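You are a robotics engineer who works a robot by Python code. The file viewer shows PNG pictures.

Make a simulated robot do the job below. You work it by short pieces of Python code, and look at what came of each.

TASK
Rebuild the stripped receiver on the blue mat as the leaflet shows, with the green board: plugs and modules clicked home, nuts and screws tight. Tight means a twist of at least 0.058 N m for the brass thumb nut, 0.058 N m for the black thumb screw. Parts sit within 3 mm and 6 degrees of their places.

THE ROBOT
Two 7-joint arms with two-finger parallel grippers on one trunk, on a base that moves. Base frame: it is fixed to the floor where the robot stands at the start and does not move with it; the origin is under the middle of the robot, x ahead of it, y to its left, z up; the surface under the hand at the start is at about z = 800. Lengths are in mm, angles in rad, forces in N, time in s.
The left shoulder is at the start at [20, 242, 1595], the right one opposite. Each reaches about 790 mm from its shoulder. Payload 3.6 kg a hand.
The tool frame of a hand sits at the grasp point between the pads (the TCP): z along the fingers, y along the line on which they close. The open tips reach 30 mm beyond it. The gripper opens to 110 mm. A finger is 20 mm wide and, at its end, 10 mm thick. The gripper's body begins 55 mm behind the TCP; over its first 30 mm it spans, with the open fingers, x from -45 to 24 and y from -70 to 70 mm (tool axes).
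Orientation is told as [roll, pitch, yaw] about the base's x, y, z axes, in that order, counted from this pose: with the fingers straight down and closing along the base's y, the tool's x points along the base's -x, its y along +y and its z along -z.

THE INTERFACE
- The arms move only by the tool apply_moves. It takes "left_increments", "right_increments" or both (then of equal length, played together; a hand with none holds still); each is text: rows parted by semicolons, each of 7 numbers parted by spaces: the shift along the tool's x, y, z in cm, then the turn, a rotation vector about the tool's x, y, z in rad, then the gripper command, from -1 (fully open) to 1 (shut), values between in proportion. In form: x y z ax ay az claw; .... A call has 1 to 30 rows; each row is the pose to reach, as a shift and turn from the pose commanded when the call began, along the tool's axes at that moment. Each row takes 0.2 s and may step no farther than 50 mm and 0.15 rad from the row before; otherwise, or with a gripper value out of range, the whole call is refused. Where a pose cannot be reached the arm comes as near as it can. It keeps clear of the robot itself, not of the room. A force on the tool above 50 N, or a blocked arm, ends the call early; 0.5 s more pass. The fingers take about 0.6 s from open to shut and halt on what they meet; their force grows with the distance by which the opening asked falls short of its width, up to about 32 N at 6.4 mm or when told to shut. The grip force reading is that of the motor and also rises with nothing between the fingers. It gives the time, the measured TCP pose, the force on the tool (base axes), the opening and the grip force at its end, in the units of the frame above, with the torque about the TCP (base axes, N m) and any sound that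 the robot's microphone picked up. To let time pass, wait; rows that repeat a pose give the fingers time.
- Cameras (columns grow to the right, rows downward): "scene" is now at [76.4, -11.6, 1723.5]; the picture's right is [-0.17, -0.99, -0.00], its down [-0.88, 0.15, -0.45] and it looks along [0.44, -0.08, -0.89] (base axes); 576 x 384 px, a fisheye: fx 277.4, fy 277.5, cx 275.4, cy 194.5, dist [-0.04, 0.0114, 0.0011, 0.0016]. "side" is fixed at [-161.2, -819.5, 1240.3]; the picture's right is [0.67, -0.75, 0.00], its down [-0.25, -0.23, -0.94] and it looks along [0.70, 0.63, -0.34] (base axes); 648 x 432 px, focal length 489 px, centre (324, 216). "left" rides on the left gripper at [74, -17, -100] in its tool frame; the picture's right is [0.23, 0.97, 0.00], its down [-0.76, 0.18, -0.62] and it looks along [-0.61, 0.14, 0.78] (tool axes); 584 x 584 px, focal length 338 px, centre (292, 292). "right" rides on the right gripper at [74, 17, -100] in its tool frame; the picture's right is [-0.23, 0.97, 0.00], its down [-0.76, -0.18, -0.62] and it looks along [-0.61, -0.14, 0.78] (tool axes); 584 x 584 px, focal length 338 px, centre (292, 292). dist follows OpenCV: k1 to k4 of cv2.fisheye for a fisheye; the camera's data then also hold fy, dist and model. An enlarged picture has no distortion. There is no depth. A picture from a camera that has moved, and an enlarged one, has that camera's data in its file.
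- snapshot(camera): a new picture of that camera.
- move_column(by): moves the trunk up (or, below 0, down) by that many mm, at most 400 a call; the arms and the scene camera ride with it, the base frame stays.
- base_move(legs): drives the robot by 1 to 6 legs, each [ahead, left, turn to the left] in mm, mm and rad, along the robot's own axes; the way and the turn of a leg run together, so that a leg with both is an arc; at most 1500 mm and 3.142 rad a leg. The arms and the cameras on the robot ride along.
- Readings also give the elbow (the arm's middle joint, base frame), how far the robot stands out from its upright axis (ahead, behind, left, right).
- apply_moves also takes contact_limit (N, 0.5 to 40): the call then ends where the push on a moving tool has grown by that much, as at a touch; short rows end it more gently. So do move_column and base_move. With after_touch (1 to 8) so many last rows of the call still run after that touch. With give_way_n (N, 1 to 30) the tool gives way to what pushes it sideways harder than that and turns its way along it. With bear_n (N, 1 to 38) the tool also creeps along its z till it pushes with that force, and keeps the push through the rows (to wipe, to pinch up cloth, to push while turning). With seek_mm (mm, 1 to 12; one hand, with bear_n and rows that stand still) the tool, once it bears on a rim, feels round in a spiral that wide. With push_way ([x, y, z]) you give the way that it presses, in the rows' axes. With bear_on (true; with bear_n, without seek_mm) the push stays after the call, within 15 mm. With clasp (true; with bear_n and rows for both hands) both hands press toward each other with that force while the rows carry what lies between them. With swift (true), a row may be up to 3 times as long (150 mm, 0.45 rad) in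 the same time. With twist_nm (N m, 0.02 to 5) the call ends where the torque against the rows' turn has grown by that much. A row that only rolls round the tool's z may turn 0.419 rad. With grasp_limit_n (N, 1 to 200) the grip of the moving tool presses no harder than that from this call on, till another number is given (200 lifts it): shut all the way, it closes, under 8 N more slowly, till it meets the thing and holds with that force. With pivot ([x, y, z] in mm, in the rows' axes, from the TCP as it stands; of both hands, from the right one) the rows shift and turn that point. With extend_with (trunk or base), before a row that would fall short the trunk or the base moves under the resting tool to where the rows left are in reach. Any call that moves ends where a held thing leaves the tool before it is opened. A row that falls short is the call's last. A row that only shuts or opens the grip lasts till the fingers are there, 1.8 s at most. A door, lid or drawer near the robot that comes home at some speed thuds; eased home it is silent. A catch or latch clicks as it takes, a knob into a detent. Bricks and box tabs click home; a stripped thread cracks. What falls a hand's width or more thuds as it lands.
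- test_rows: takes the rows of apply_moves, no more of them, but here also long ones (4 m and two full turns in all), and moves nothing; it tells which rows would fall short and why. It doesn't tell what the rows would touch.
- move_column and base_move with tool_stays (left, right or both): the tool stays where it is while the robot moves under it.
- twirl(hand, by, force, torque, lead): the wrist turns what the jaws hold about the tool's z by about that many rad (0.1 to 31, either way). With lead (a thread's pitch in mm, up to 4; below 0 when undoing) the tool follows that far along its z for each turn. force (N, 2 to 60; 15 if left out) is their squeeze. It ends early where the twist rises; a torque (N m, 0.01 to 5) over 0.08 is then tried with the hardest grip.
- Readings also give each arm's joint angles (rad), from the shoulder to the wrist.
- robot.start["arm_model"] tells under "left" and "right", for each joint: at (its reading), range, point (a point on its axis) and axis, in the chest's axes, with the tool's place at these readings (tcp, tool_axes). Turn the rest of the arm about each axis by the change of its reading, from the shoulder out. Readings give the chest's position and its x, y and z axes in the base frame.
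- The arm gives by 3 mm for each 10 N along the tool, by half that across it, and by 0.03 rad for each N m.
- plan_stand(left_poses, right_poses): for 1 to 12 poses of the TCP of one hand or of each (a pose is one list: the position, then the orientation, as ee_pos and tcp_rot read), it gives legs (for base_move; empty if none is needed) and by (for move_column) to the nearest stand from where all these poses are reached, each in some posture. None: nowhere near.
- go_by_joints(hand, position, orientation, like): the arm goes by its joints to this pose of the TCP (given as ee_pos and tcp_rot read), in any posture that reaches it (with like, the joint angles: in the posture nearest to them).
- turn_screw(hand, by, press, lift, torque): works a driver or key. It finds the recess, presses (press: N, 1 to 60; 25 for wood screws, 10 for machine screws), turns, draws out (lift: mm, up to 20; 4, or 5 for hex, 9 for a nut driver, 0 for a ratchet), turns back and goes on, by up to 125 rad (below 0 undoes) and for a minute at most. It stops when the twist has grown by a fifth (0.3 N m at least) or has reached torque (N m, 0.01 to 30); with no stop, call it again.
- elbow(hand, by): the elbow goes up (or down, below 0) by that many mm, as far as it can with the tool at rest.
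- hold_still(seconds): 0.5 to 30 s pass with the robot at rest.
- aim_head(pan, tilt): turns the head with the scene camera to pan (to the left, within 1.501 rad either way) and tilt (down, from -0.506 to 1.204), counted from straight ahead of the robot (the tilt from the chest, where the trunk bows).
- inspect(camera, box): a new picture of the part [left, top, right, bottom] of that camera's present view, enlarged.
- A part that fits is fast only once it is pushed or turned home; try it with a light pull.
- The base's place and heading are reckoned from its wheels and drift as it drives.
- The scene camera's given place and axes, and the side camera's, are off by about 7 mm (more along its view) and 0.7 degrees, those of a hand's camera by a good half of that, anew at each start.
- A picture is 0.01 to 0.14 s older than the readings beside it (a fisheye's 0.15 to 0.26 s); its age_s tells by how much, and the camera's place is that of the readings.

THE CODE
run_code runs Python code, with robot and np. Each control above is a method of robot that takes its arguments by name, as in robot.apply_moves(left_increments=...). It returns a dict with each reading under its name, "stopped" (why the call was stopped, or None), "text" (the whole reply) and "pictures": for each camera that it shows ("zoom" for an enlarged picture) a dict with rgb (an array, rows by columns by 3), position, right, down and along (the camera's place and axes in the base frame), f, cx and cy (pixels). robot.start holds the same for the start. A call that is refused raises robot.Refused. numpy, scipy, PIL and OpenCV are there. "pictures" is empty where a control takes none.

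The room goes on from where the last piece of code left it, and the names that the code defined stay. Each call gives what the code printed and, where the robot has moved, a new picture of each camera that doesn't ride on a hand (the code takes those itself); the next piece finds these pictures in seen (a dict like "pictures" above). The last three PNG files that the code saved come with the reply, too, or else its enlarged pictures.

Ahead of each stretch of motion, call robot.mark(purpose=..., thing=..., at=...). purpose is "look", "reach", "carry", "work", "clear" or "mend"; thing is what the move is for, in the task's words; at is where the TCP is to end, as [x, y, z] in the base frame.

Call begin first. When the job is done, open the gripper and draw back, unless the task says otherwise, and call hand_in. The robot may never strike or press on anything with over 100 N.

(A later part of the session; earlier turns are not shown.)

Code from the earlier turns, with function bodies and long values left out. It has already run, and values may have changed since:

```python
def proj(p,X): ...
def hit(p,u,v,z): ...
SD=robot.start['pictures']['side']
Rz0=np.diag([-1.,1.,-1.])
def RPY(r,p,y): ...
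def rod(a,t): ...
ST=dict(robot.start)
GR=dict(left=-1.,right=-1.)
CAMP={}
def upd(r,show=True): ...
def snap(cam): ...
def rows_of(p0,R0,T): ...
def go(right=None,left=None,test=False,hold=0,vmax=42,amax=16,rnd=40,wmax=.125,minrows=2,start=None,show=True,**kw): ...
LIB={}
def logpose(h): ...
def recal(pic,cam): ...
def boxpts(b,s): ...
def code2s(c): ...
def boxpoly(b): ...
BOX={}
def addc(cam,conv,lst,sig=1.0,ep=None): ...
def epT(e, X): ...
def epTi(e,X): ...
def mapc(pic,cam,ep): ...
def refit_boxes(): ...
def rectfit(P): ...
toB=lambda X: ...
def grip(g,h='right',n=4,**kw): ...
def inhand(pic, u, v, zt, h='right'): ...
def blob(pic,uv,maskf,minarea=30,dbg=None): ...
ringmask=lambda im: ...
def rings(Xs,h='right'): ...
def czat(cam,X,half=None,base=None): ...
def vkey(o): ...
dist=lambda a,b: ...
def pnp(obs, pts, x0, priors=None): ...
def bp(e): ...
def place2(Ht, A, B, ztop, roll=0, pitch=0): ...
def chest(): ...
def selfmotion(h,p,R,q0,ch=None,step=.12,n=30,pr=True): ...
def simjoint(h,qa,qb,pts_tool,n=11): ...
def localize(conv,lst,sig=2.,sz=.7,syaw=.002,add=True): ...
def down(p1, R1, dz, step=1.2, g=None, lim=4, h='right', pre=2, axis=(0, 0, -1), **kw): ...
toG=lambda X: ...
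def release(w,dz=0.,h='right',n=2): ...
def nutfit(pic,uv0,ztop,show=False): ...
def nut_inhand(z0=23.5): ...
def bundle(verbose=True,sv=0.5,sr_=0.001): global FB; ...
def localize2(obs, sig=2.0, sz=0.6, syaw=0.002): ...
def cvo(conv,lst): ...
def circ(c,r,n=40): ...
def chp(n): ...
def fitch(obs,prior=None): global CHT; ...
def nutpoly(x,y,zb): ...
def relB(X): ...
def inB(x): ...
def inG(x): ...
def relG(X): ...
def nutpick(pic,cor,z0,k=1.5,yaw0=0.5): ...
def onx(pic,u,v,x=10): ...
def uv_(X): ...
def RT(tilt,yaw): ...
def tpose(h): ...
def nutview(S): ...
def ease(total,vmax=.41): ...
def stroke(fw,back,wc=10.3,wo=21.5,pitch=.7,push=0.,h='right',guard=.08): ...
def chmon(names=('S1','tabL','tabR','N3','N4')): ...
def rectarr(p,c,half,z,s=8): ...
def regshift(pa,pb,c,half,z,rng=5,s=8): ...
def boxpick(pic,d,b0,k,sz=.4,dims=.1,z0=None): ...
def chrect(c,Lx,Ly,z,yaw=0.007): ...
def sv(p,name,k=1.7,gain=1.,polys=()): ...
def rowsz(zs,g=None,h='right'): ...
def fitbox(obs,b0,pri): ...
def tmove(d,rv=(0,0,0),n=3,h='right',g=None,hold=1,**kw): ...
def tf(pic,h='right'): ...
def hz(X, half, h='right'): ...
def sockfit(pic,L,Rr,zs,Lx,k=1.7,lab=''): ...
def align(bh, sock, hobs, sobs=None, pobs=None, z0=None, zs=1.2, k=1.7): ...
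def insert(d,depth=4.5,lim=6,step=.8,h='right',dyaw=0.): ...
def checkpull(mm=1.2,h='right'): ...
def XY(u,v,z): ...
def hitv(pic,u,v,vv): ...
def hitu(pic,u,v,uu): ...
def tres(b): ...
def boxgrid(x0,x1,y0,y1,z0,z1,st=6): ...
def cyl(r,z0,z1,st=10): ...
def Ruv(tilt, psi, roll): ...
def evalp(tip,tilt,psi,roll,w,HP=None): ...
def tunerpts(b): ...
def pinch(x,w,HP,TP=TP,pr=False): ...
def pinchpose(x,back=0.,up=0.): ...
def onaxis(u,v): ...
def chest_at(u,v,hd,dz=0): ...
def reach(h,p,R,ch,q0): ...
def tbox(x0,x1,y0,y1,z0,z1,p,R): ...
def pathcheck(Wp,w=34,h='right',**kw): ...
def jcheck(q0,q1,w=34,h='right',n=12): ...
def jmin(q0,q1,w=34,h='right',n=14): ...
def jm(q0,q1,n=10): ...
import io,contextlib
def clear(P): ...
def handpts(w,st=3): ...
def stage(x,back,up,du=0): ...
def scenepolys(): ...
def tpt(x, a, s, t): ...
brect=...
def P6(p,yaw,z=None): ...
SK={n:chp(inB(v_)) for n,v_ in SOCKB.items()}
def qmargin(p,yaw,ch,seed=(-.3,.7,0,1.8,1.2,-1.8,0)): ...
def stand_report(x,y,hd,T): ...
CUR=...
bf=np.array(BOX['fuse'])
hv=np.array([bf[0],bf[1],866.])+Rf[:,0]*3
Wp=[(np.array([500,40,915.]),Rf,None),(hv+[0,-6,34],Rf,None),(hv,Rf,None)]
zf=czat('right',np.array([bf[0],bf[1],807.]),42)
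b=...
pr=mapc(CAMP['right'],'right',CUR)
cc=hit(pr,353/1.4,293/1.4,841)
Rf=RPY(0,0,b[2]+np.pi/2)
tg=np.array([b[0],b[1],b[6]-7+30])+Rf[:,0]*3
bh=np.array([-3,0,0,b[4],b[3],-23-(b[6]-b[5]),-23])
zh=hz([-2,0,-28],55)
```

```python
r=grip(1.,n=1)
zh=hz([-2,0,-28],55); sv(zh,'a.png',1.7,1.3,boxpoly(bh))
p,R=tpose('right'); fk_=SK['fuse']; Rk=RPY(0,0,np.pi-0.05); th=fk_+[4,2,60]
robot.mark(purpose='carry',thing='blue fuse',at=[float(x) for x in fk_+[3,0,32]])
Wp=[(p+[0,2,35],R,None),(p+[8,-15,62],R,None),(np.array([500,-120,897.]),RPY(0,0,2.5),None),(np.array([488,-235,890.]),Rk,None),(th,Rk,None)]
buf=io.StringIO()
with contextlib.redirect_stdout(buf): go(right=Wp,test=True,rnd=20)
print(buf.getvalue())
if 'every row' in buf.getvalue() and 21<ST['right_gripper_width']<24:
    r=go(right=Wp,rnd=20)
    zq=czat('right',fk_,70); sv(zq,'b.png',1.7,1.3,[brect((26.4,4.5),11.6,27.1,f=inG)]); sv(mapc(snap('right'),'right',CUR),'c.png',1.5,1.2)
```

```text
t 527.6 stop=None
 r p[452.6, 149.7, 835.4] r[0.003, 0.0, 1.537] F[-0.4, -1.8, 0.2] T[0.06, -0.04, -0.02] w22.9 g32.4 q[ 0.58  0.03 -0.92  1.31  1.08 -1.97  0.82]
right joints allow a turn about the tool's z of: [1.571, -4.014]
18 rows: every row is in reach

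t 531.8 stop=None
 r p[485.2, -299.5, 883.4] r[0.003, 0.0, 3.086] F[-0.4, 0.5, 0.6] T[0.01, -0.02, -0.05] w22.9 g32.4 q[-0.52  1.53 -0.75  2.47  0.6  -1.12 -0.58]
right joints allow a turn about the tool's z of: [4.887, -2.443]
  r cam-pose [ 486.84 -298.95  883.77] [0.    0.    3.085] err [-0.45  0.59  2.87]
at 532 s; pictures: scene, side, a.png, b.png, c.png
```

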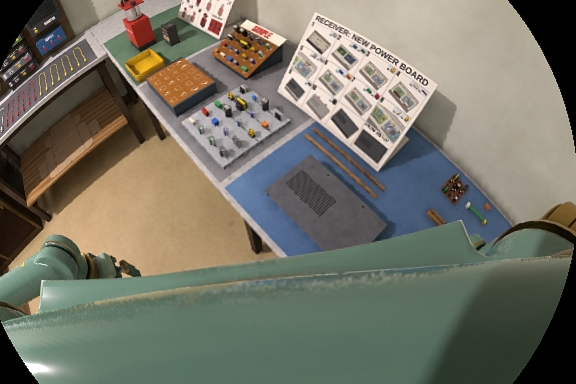

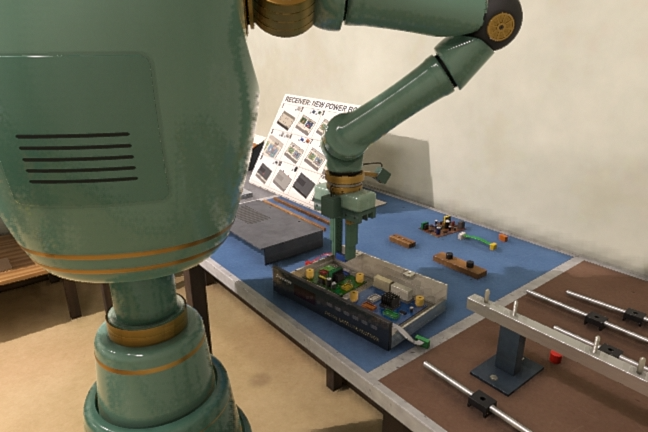

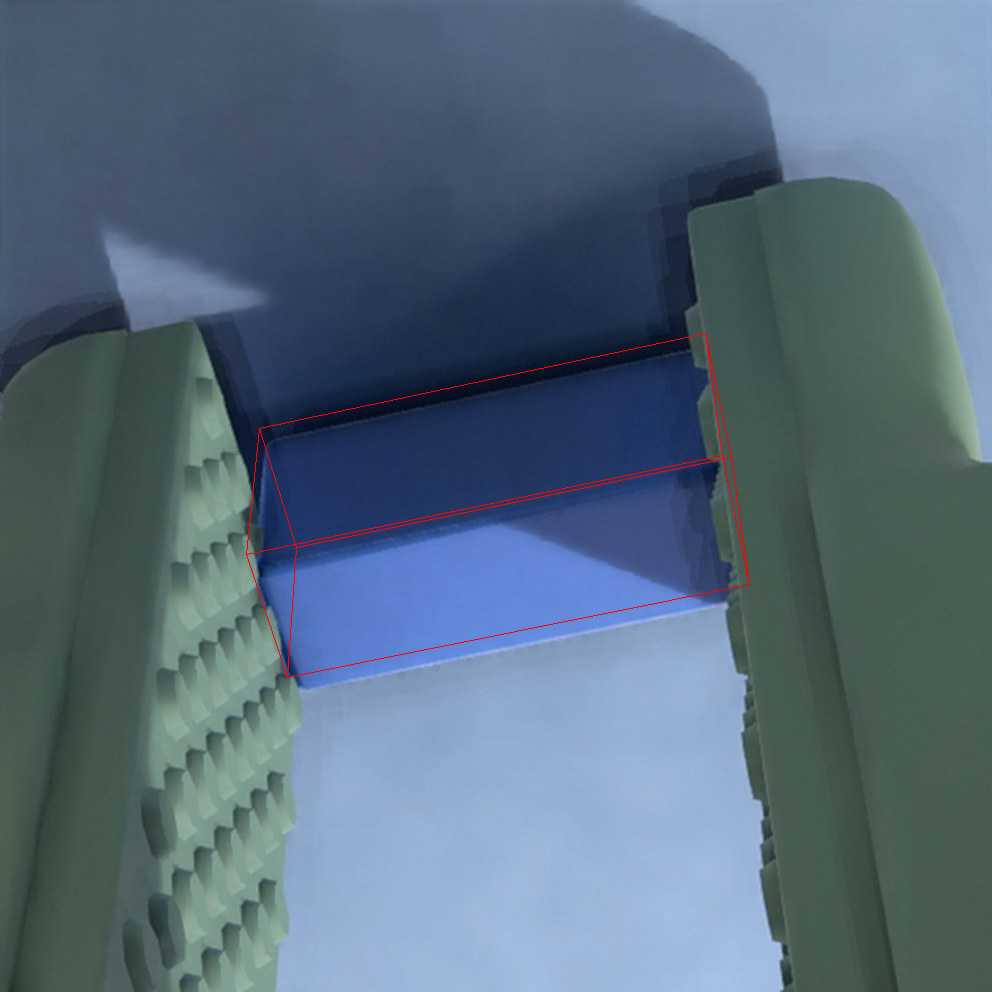

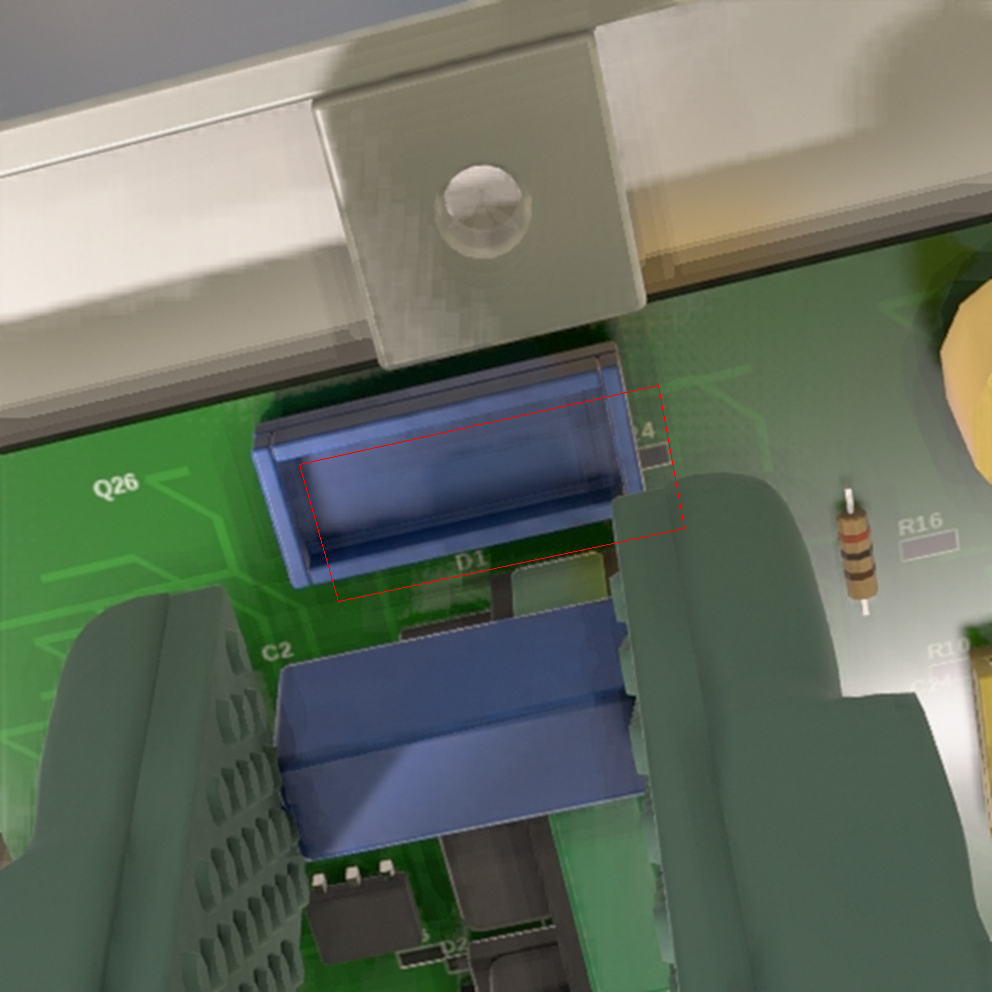

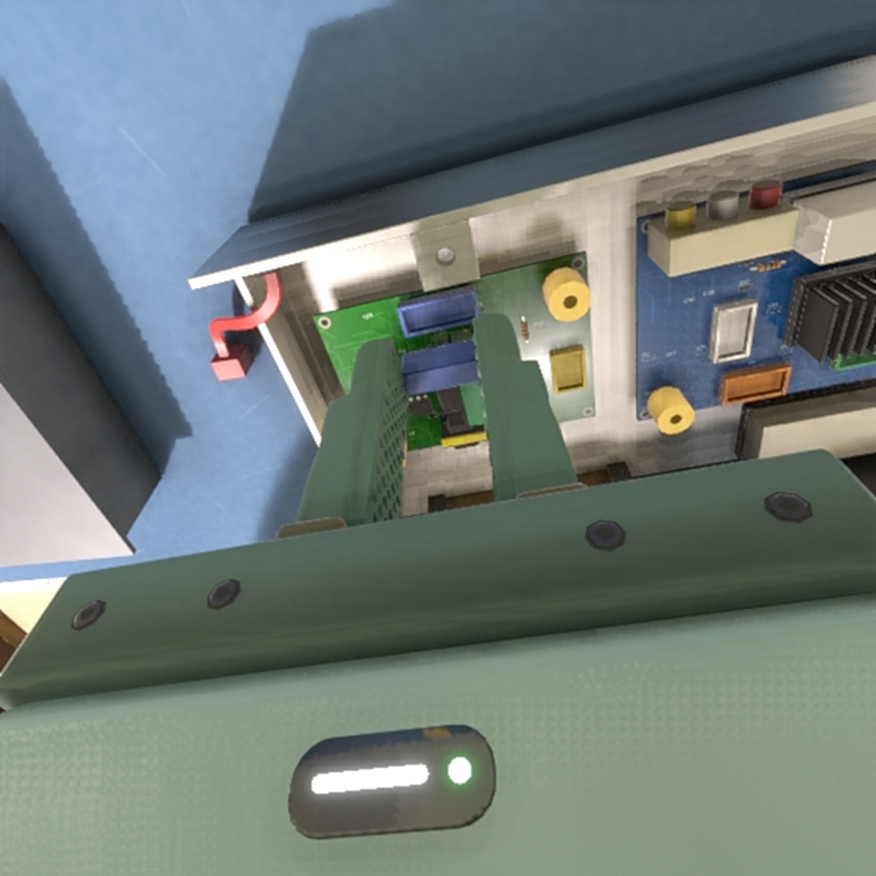

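```python
zqh=tf(zq)
bh=boxpick(zqh,{'BLB':(282,665),'BLT':(272,773),'FLT':(303,862)},bh,1.7,sz=.5,dims=.1)
p,R=tpose('right'); zr=820.9-p[2]+.3; print(zr)
d,dy_=align(bh,(11.4,27.3,1.7),(zqh,{'BLo':(252,449),'BRo':(621,365),'FLo':(293,588)}),z0=zr,zs=.8)
sv(zqh,'a.png',1.7,1.3,boxpoly(bh))
print('transformer rear edge in H',hit(zqh,515/1.7,570/1.7,zr+13),hit(zqh,515/1.7,570/1.7,zr+16))
```

```text
box [ -2.944  -0.491  -0.001   7.343  23.522 -35.302 -22.865] res [-0.2  1.4  0.  -2.1  0.2  0.8 -0.4  0.   0.6  0.1]
-62.567931244935224
socket [ -0.797  -0.127 -61.678   0.   ] offset H [  2.15   0.36 -26.38] dyaw 0.001 res [ 0.6  0.1 -1.2  0.6  0.7 -0.9  1.1]
transformer rear edge in H [ -3.032  -4.107 -49.568] [ -1.524  -4.342 -46.568]
at 532 s; pictures: a.png
```

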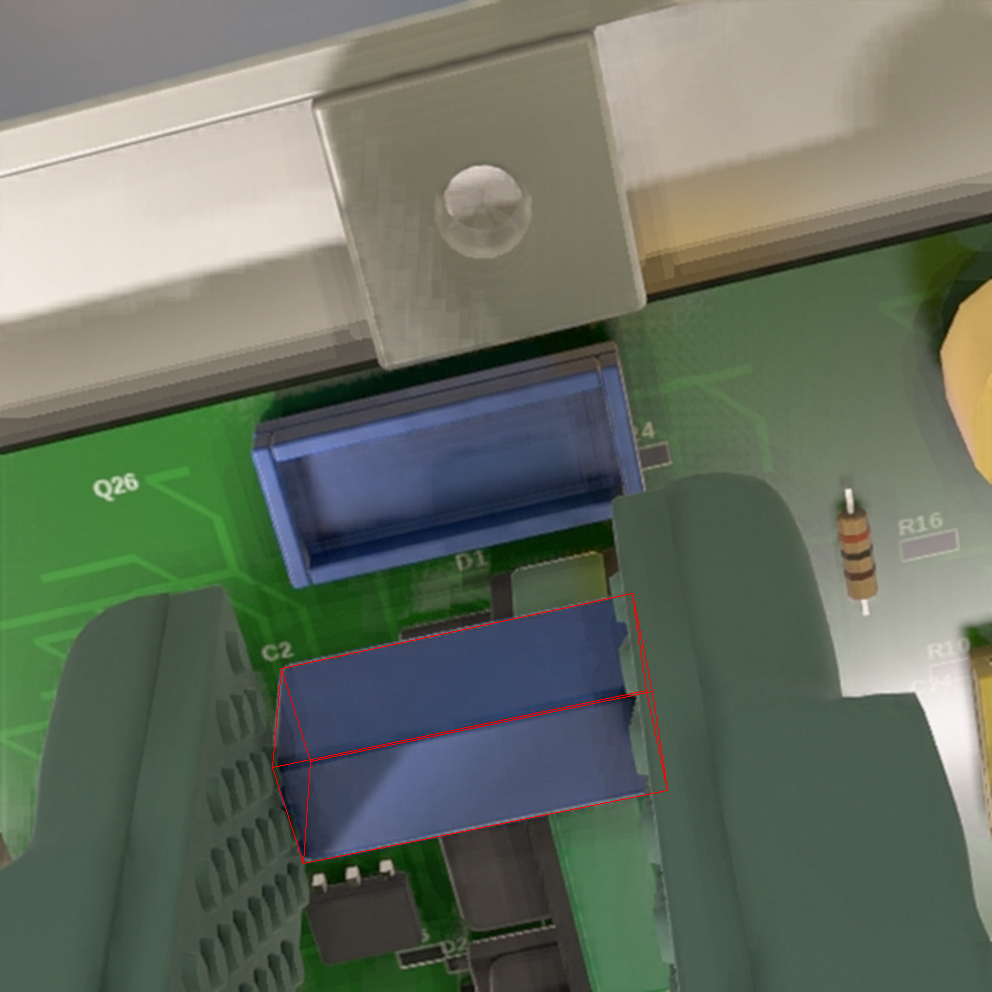

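```python
bh=np.array([-3.25,-0.2,0,7.35,23.4,-34.7,-22.4])
r=go(right=[(p+R@[2.5,-0.1,8],R,None),(p+R@[2.4,-0.1,24],R,None)],vmax=9,amax=5,rnd=4,contact_limit=3)
zh=hz([-2,0,-35],50); sv(zh,'a.png',1.7,1.3,boxpoly(bh)); zs_=czat('side',fk_+[0,0,6],16,base=SD); sv(zs_,'b.png',1.7,1.4)
```

```text
t 533.3 stop=None
 r p[489.1, -299.1, 858.3] r[0.001, 0.0, 3.091] F[-0.3, -0.3, 0.5] T[0.03, -0.04, -0.02] w22.9 g32.0 q[-0.5   1.44 -0.75  2.38  0.61 -1.11 -0.66]
right joints allow a turn about the tool's z of: [5.061, -2.269]
  r cam-pose [ 489.11 -299.64  859.03] [-0.    -0.     3.092] err [-0.14 -0.65 -0.74]
at 533 s; pictures: scene, side, a.png, b.png
```

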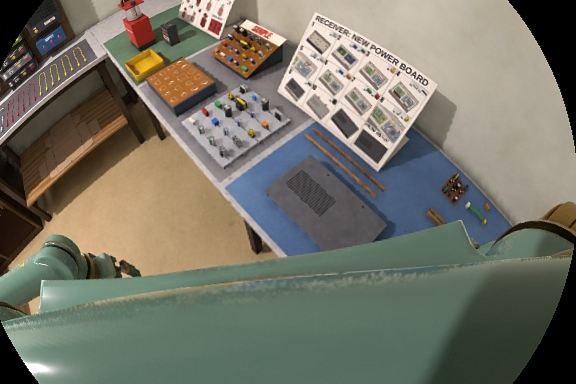

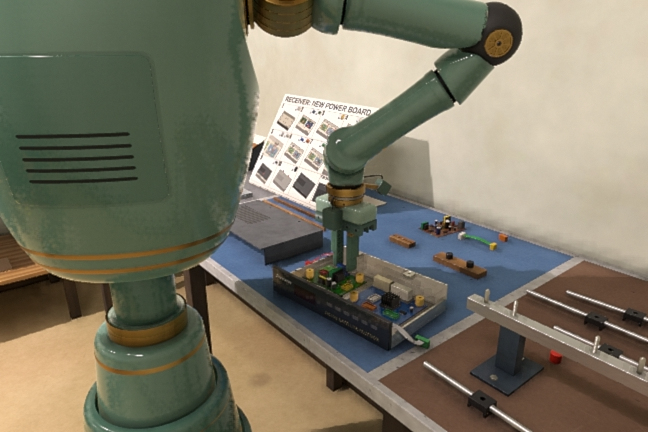

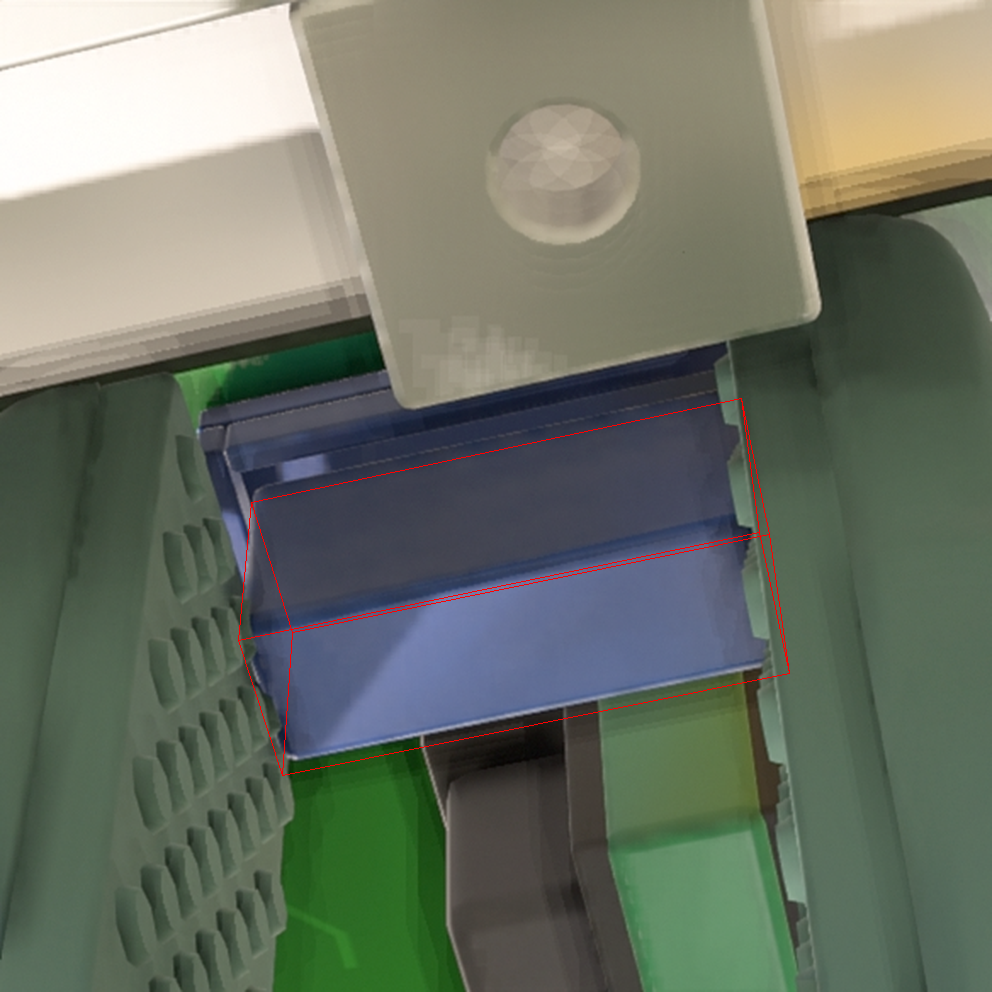

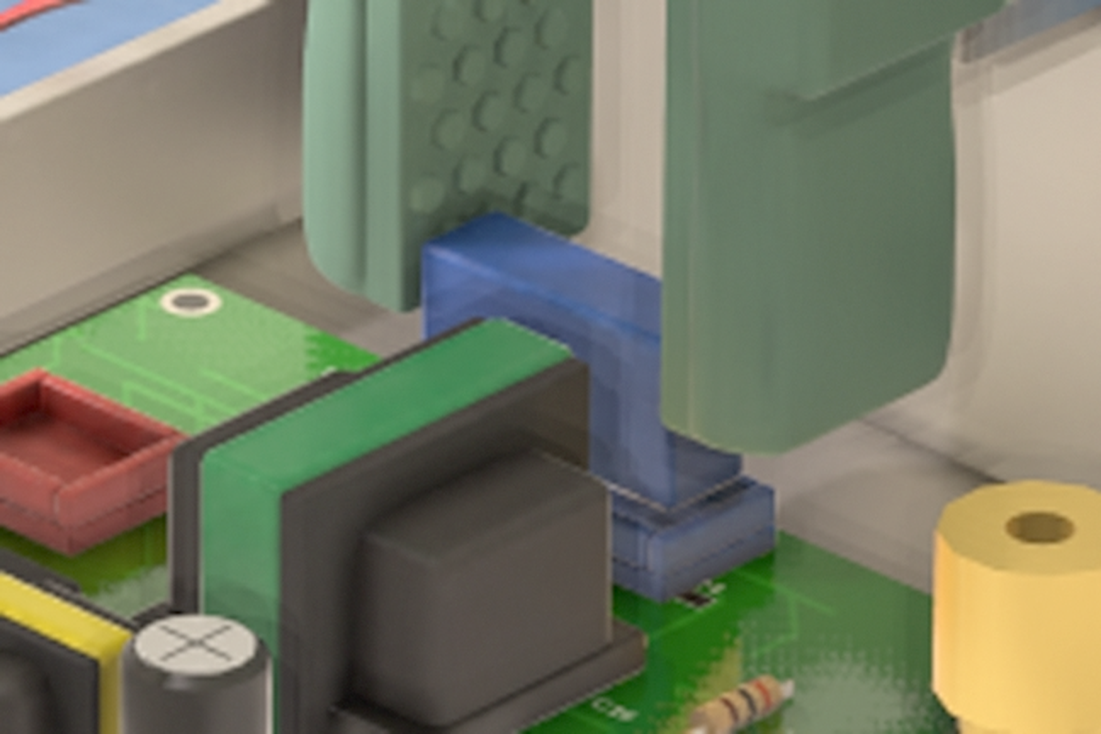

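```python
bh=boxpick(zh,{'BLB':(253,489),'FLT':(287,762)},bh,1.7,sz=.3,dims=.05); bh[2]=0; print(bh)
d,dy_=align(bh,(11.4,27.3,1.7),(zh,{'BLo':(199,437),'BLi':(242,472)}),(zs_,{'FRo':(663,547),'BRo':(776,492)}),{'FRB':(668,512),'BRB':(741,474)},z0=-37.3)
sd_=tf(zs_); print([ (c,(proj(sd_,boxpts(bh,code2s(c)))*1.7).round()) for c in('FRB','BRB','FLT','BLT')])
```

```text
box [ -2.373  -0.522   0.019   7.351  23.4   -34.697 -22.393] res [ 0.  0. -0. -0.  0. -0.  0.  0.]
[ -2.373  -0.522   0.      7.351  23.4   -34.697 -22.393]
socket [ -2.519  -0.245 -36.006  -0.015] offset H [-0.15  0.28 -1.31] dyaw -0.015 res [-0.2  2.   0.3 -2.2  0.  -0.3 -0.3  0.3  0.5 -0.6 -0.2  0.6  1.1]
[('FRB', array([659., 455.])), ('BRB', array([731., 420.])), ('FLT', array([412., 190.])), ('BLT', array([483., 157.]))]
at 533 s; pictures: none, as the robot has not moved
```

```python
robot.mark(purpose='work',thing='blue fuse',at=[float(x) for x in tpose('right')[0]-[0,0,4]])
r=insert(np.array([0.05,0.22,-1.8]),lim=8)
if 'snap' in r['text']: r=checkpull(1.5)
zs_=czat('side',fk_+[0,0,6],16,base=SD); sv(zs_,'b.png',1.7,1.4); zh=hz([-2,0,-35],50); sv(zh,'a.png',1.7,1.3)
```

```text
t 535.4 stop=stopped in row 8 (right hand): the force on the tool changed by as much as was asked; the commanded pose now lies on the row's line, as far along as the tool got
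 r p[489.7, -300.4, 855.2] r[0.001, 0.0, 3.091] F[-0.3, -1.2, 0.9] T[-0.02, 0.0, 0.03] w22.9 g31.7 q[-0.49  1.43 -0.75  2.37  0.61 -1.11 -0.67]
right joints allow a turn about the tool's z of: [5.061, -2.269] | heard: snap | stopped in row 8 (right hand): the force on the tool changed by as much as was asked; the commanded pose now lies on the row's line, as far along as the tool got
  moved [-1.37 -1.5  -4.22]
t 536.2 stop=None
 r p[489.3, -300.2, 855.2] r[0.001, 0.002, 3.091] F[3.1, -0.6, -1.7] T[0.02, -0.06, 0.02] w22.9 g32.2 q[-0.5   1.43 -0.76  2.37  0.61 -1.12 -0.67]
right joints allow a turn about the tool's z of: [5.061, -2.269]
  mean force [2.25, -0.24, -1.89]
at 536 s; pictures: scene, side, b.png, a.png
```

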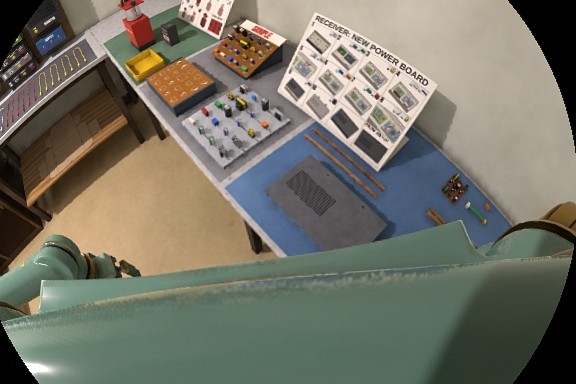

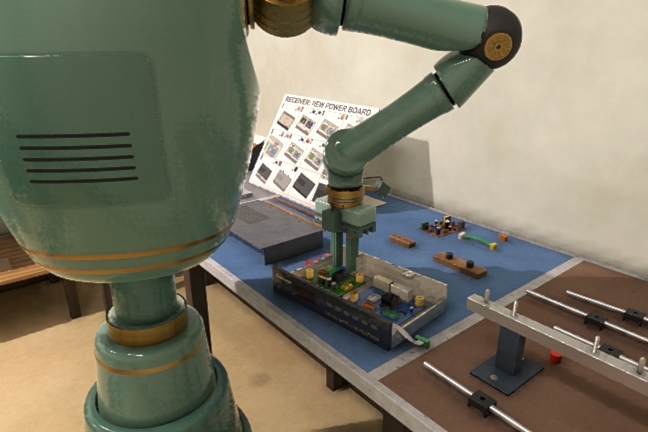

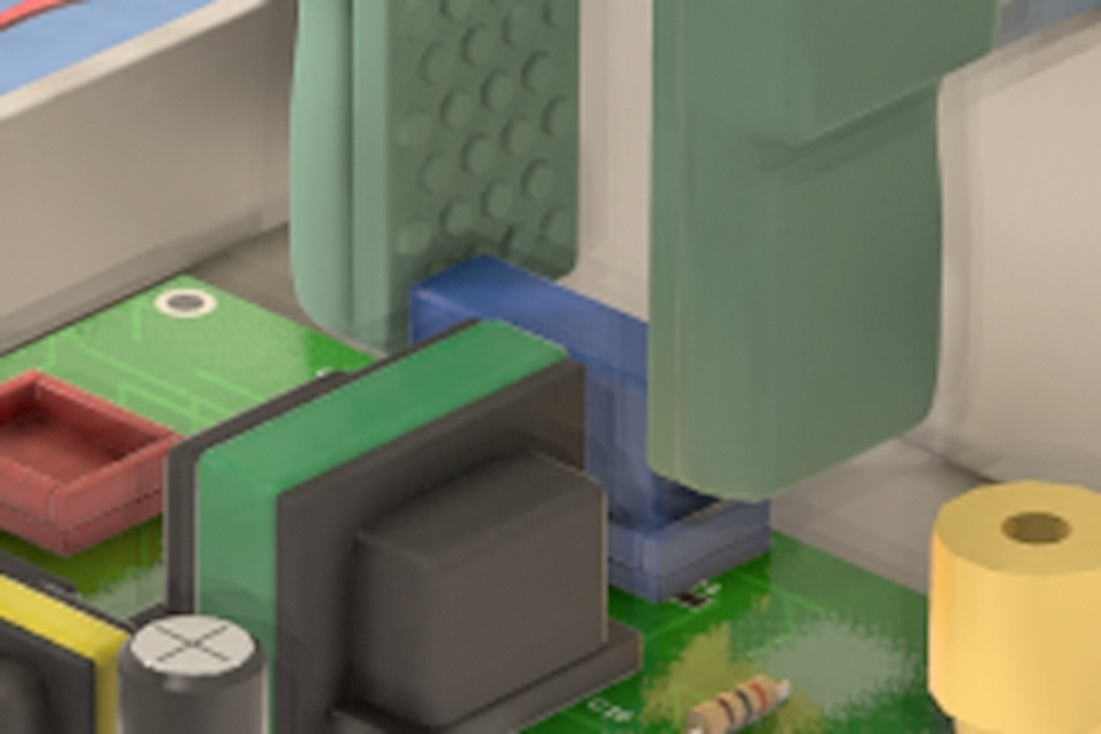

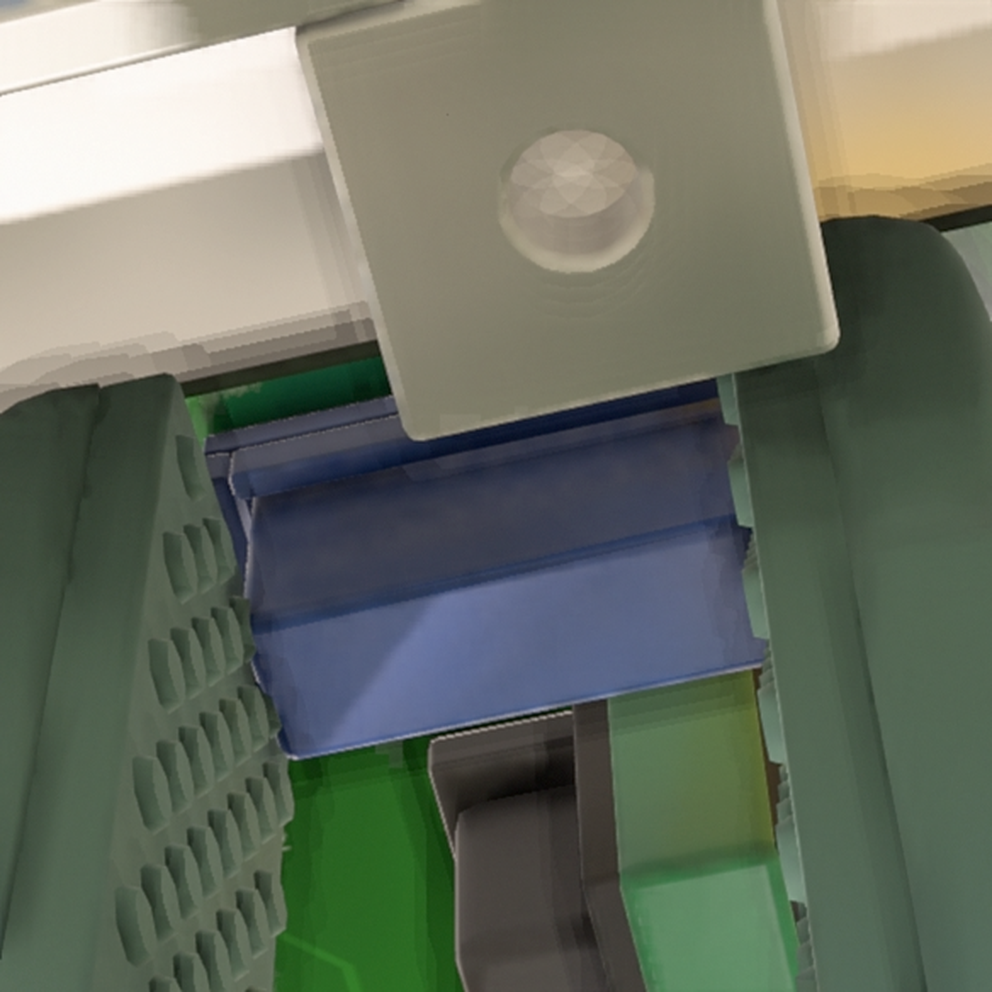

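```python
def ty_of(R):
    yaw=np.arctan2(-R[0,1],R[1,1]); M=rod([0,0,1],-yaw)@R@Rz0.T; return float(np.arctan2(-M[0,2],M[2,2])),float(yaw)
def goy(wps,y0,h='right',test=False,vmax=42,amax=16,rnd=25,wmax=.135,show=True,**kw):
    # wps: (p,tilt,yaw,g) with unwrapped yaw; y0: about the present yaw, unwrapped
    p0,R0=tpose(h); t0,ya=ty_of(R0); ya+=2*np.pi*round((y0-ya)/(2*np.pi)); K=vmax/wmax
    V=[np.r_[p0,K*t0,K*ya,0,GR[h]*15]]
    for p,t,y,g in wps: V.append(np.r_[p,K*t,K*y,0,V[-1][6] if g is None else g*15])
    V=np.array(V); nrm=lambda d:np.maximum.reduce([np.linalg.norm(d[...,:3],axis=-1),np.linalg.norm(d[...,3:6],axis=-1),np.abs(d[...,6])])
    D=[V[0]]
    for i in range(1,len(V)-1):
        a,b_=V[i-1]-V[i],V[i+1]-V[i]; la,lb=max(nrm(a),1e-6),max(nrm(b_),1e-6); r_=min(rnd,la*.5,lb*.5); A,B=V[i]+a*r_/la,V[i]+b_*r_/lb
        for t in np.linspace(0,1,12): D.append((1-t)**2*A+2*t*(1-t)*V[i]+t*t*B)
    D.append(V[-1]); D=np.array(D); S=np.r_[0,np.cumsum(nrm(np.diff(D,axis=0)))]; n=2
    while True:
        k_=np.arange(n); v=np.minimum(vmax,amax*np.minimum(k_+.6,n-k_-.4))
        if v.sum()>=S[-1]: break
        n+=1
    s=np.cumsum(v)/v.sum()*S[-1]; X=np.array([np.interp(s,S,D[:,j]) for j in range(7)]).T
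    T=[(x[:3],RT(x[3]/K,x[4]/K),float(np.clip(x[6]/15,-1,1))) for x in X]
    if n>30: print('too many rows',n); return None
    a={h+'_increments':rows_of(p0,R0,T)}
    if test: t=robot.test_rows(**a)['text']; print(n,'rows:',t); return 'every row is in reach' in t
    r=robot.apply_moves(**a,**kw); GR[h]=T[-1][2]; upd(r,show)
    if show: p,R=tpose(h); print('  cam-pose',p.round(2),np.round(ty_of(R),4),'err',(p-T[-1][0]).round(2))
    return r
print(ty_of(RT(.2,2.5)),ty_of(RT(-.1,-1)))
bo=np.array(BOX['orange']); TO=0.15; Ro=RT(TO,bo[2]); ho=np.array([bo[0],bo[1],813.])-Ro[:,2]*(23.5+32)
p,R=tpose('right')
WO=[(p+[0,0,24],0,3.09,None),(p+[18,-4,40],0,2.9,None),(np.array([560,-325,905.]),0,2.2,None),(ho+[-25,10,32],TO,bo[2]+.15,None),(ho,TO,bo[2],None)]
goy(WO,3.09,test=True,wmax=.148,amax=22)
```

```text
(0.19999999999999998, 2.5) (-0.09999999999999999, -1.0)
27 rows: every row is in reach
at 536 s; pictures: scene, side
```

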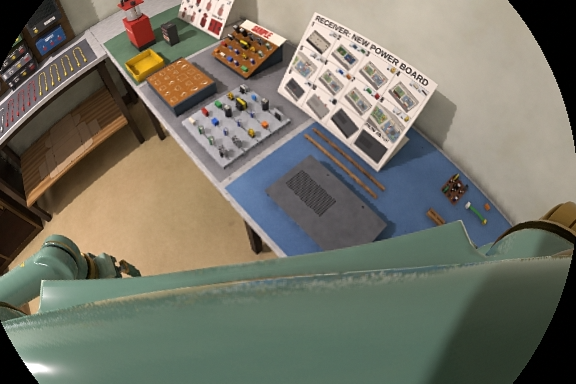

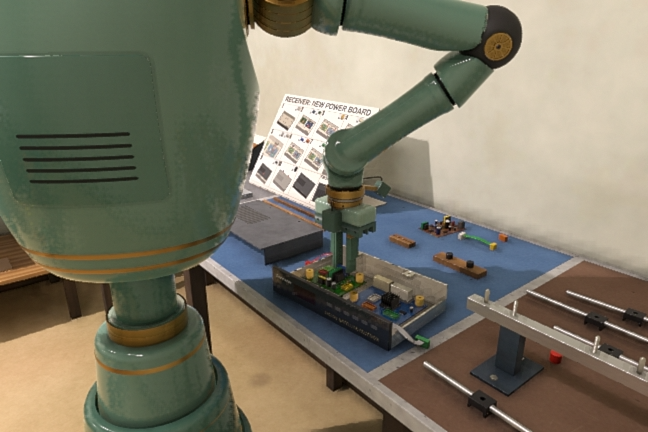

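```python
p,R=tpose('right')
robot.mark(purpose='clear',thing='blue fuse',at=[float(p[0]),float(p[1]),885.])
release(30,dz=-0.8,n=2)
p,R=tpose('right')
WO=[(p+[0,0,30],0,3.09,None),(p+[20,-4,43],0,3.0,None),(np.array([560,-325,907.]),0,2.3,None),(ho+[-25,10,32],TO,bo[2]+.15,None),(ho,TO,bo[2],None)]
robot.mark(purpose='reach',thing='orange module',at=[float(x) for x in ho])
if goy(WO,3.09,test=True,wmax=.148,amax=20,rnd=14):
    r=goy(WO,3.09,wmax=.148,amax=20,rnd=14)
    zo=czat('right',np.array([bo[0],bo[1],807.]),42); sv(zo,'a.png',1.7,1.1,boxpoly(bo)); sv(mapc(snap('right'),'right',CUR),'b.png',1.5,1.1)
    sv(czat('side',fk_+[0,0,6],20,base=SD),'c.png',1.5,1.4)
```

```text
t 537.1 stop=None
 r p[487.0, -299.4, 855.9] r[0.001, 0.002, 3.091] F[0.4, 0.4, 0.0] T[-0.01, -0.02, 0.03] w29.9 g0.0 q[-0.5   1.43 -0.76  2.38  0.61 -1.12 -0.66]
right joints allow a turn about the tool's z of: [5.061, -2.269]
27 rows: every row is in reach
t 543.3 stop=None
 r p[867.9, -450.1, 869.9] r[-0.008, -0.15, -0.454] F[0.5, 0.0, -0.6] T[-0.04, 0.0, -0.01] w29.9 g0.1 q[-0.2   1.36 -0.33  1.04  1.82 -0.99  1.08]
right joints allow a turn about the tool's z of: [1.92, -4.014]
  cam-pose [ 867.9  -449.01  870.05] [ 0.15  -0.457] err [ 1.17 -0.34  2.17]
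at 543 s; pictures: scene, side, a.png, b.png, c.png
```

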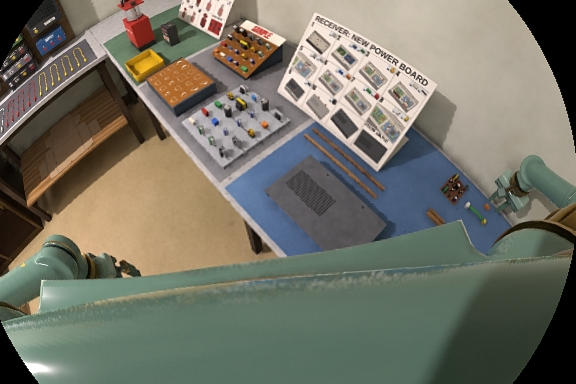

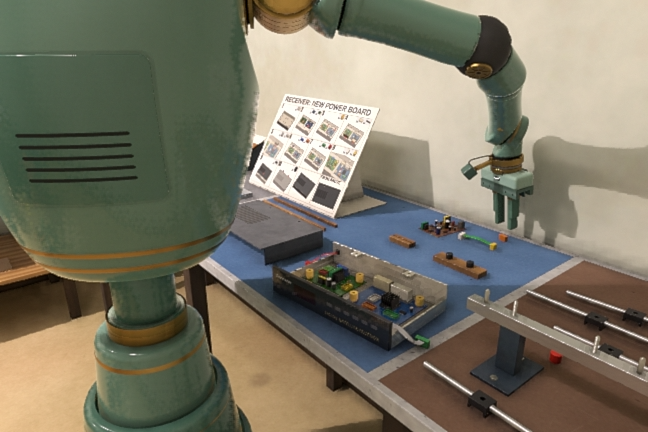

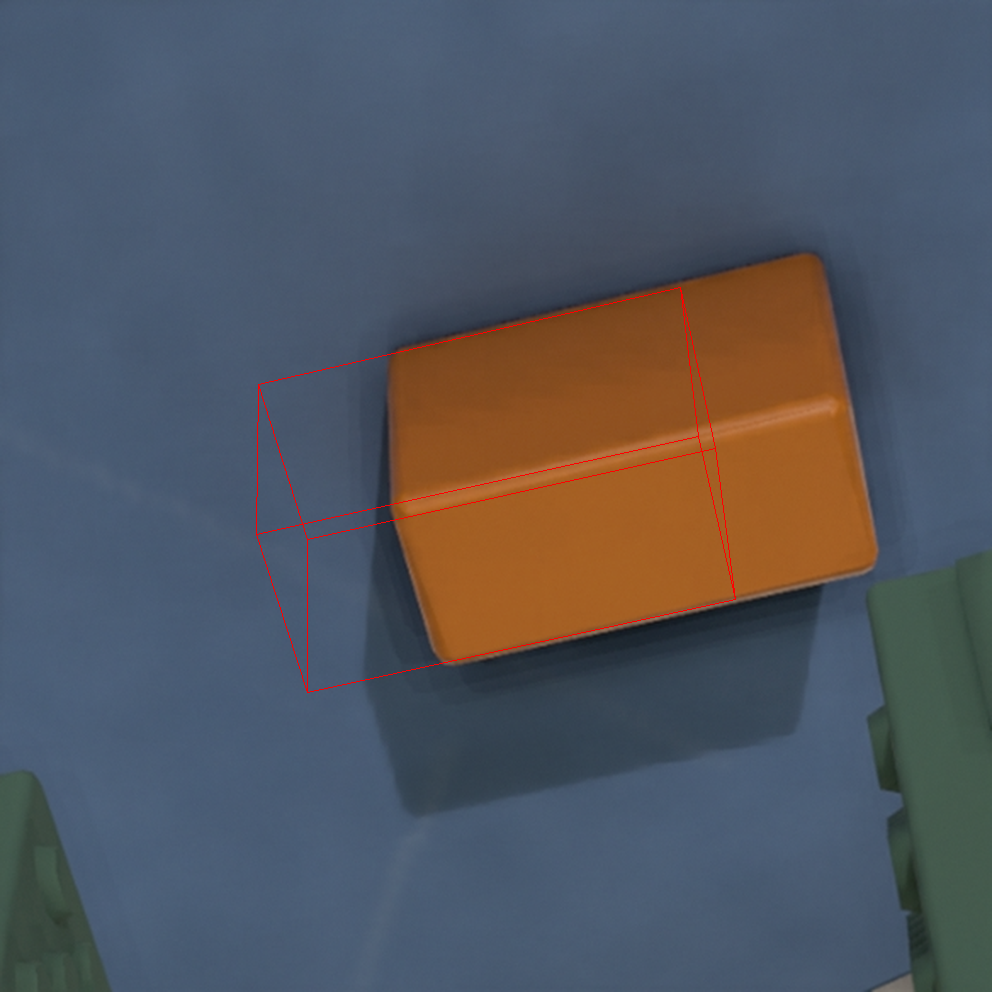

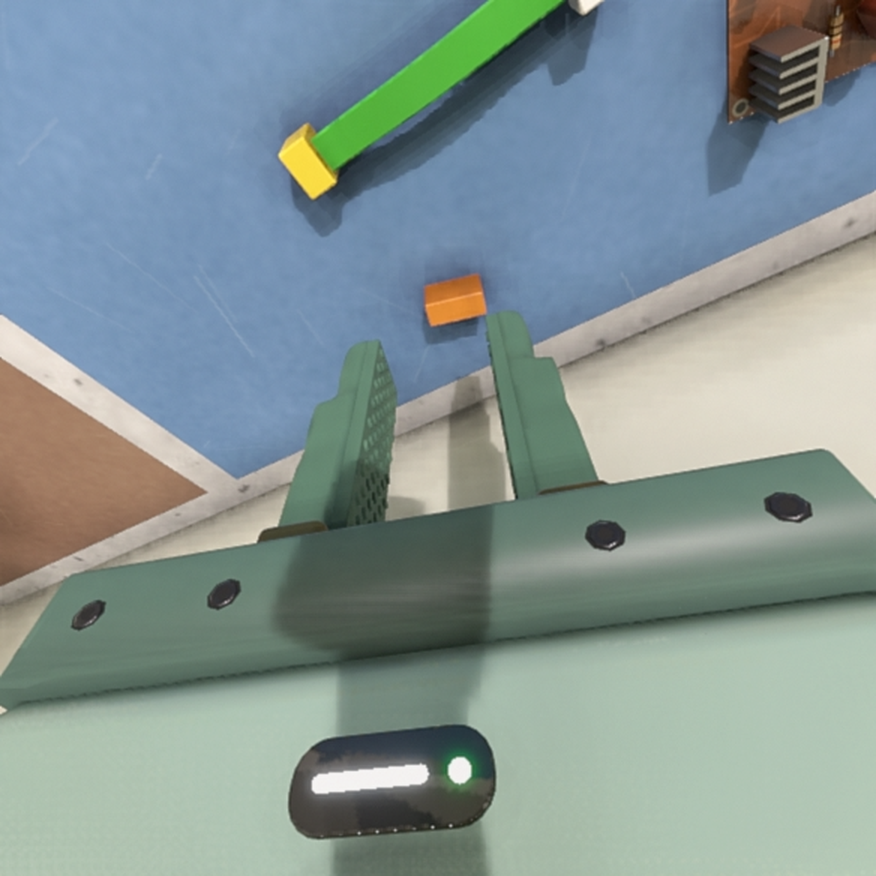

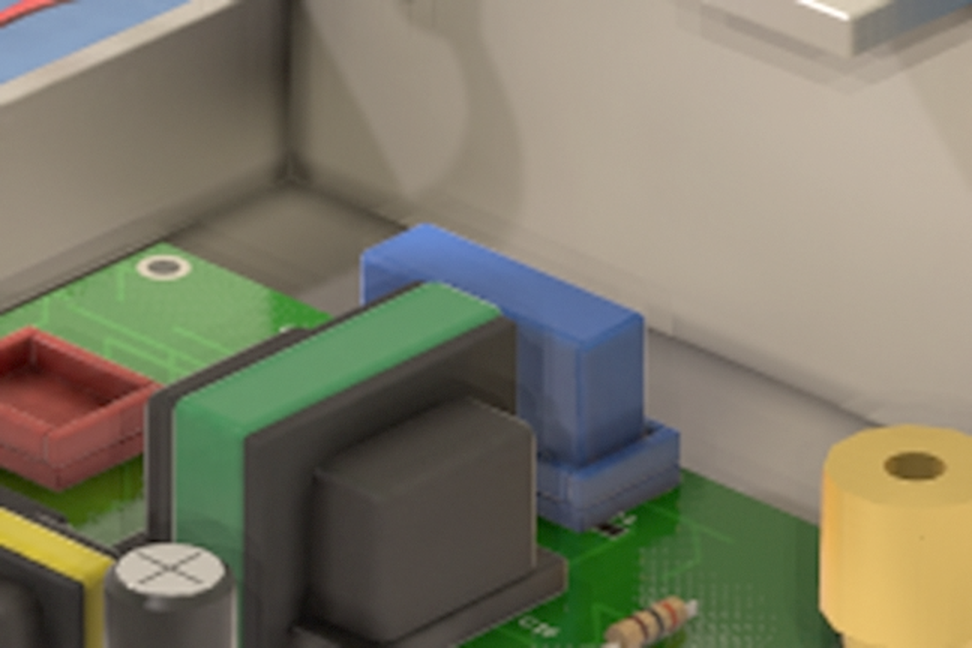

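```python
b=boxpick(zo,{'FRB':(390,351),'FLB':(820,249),'FRT':(393,512),'FLT':(841,402),'BRT':(440,667),'BLT':(881,569)},bo,1.7,sz=.6,dims=.3)
LIB['r30_yel']=czat('right',np.array([815,-450,807.]),55); LIB['r30']=mapc(CAMP['right'],'right',CUR)
Ro=RT(TO,b[2]); tg=np.array([b[0],b[1],b[6]-6.5])-Ro[:,2]*30; print(tg)
r=goy([(tg-Ro[:,2]*12,TO,b[2],None),(tg,TO,b[2],None)],b[2],vmax=14,amax=7,rnd=6,contact_limit=4)
zo2=czat('right',np.array([b[0],b[1],807.]),55); sv(zo2,'a.png',1.7,1.1,boxpoly(b)); sv(LIB['r30_yel'],'b.png',1.5,1.1)
```

```text
box [ 876.642 -446.563   -0.44     8.388   19.573  801.241  813.615] res [-0.5  1.4 -0.6  0.7 -0.1 -1.7  1.2 -0.2  0.8  0.3 -0.9 -0.4  0.2  0.6  1.5  0.6]
[ 872.586 -444.653  836.778]
t 545.2 stop=None
 r p[872.0, -444.4, 835.3] r[0.003, -0.143, -0.438] F[0.3, -0.2, -0.2] T[0.0, 0.0, -0.03] w29.9 g0.0 q[-0.02  1.21 -0.36  0.87  1.73 -1.04  0.98]
right joints allow a turn about the tool's z of: [1.92, -4.014]
  cam-pose [ 871.57 -446.17  834.8 ] [ 0.144 -0.436] err [-1.01 -1.51 -1.97]
at 545 s; pictures: scene, side, a.png, b.png
```

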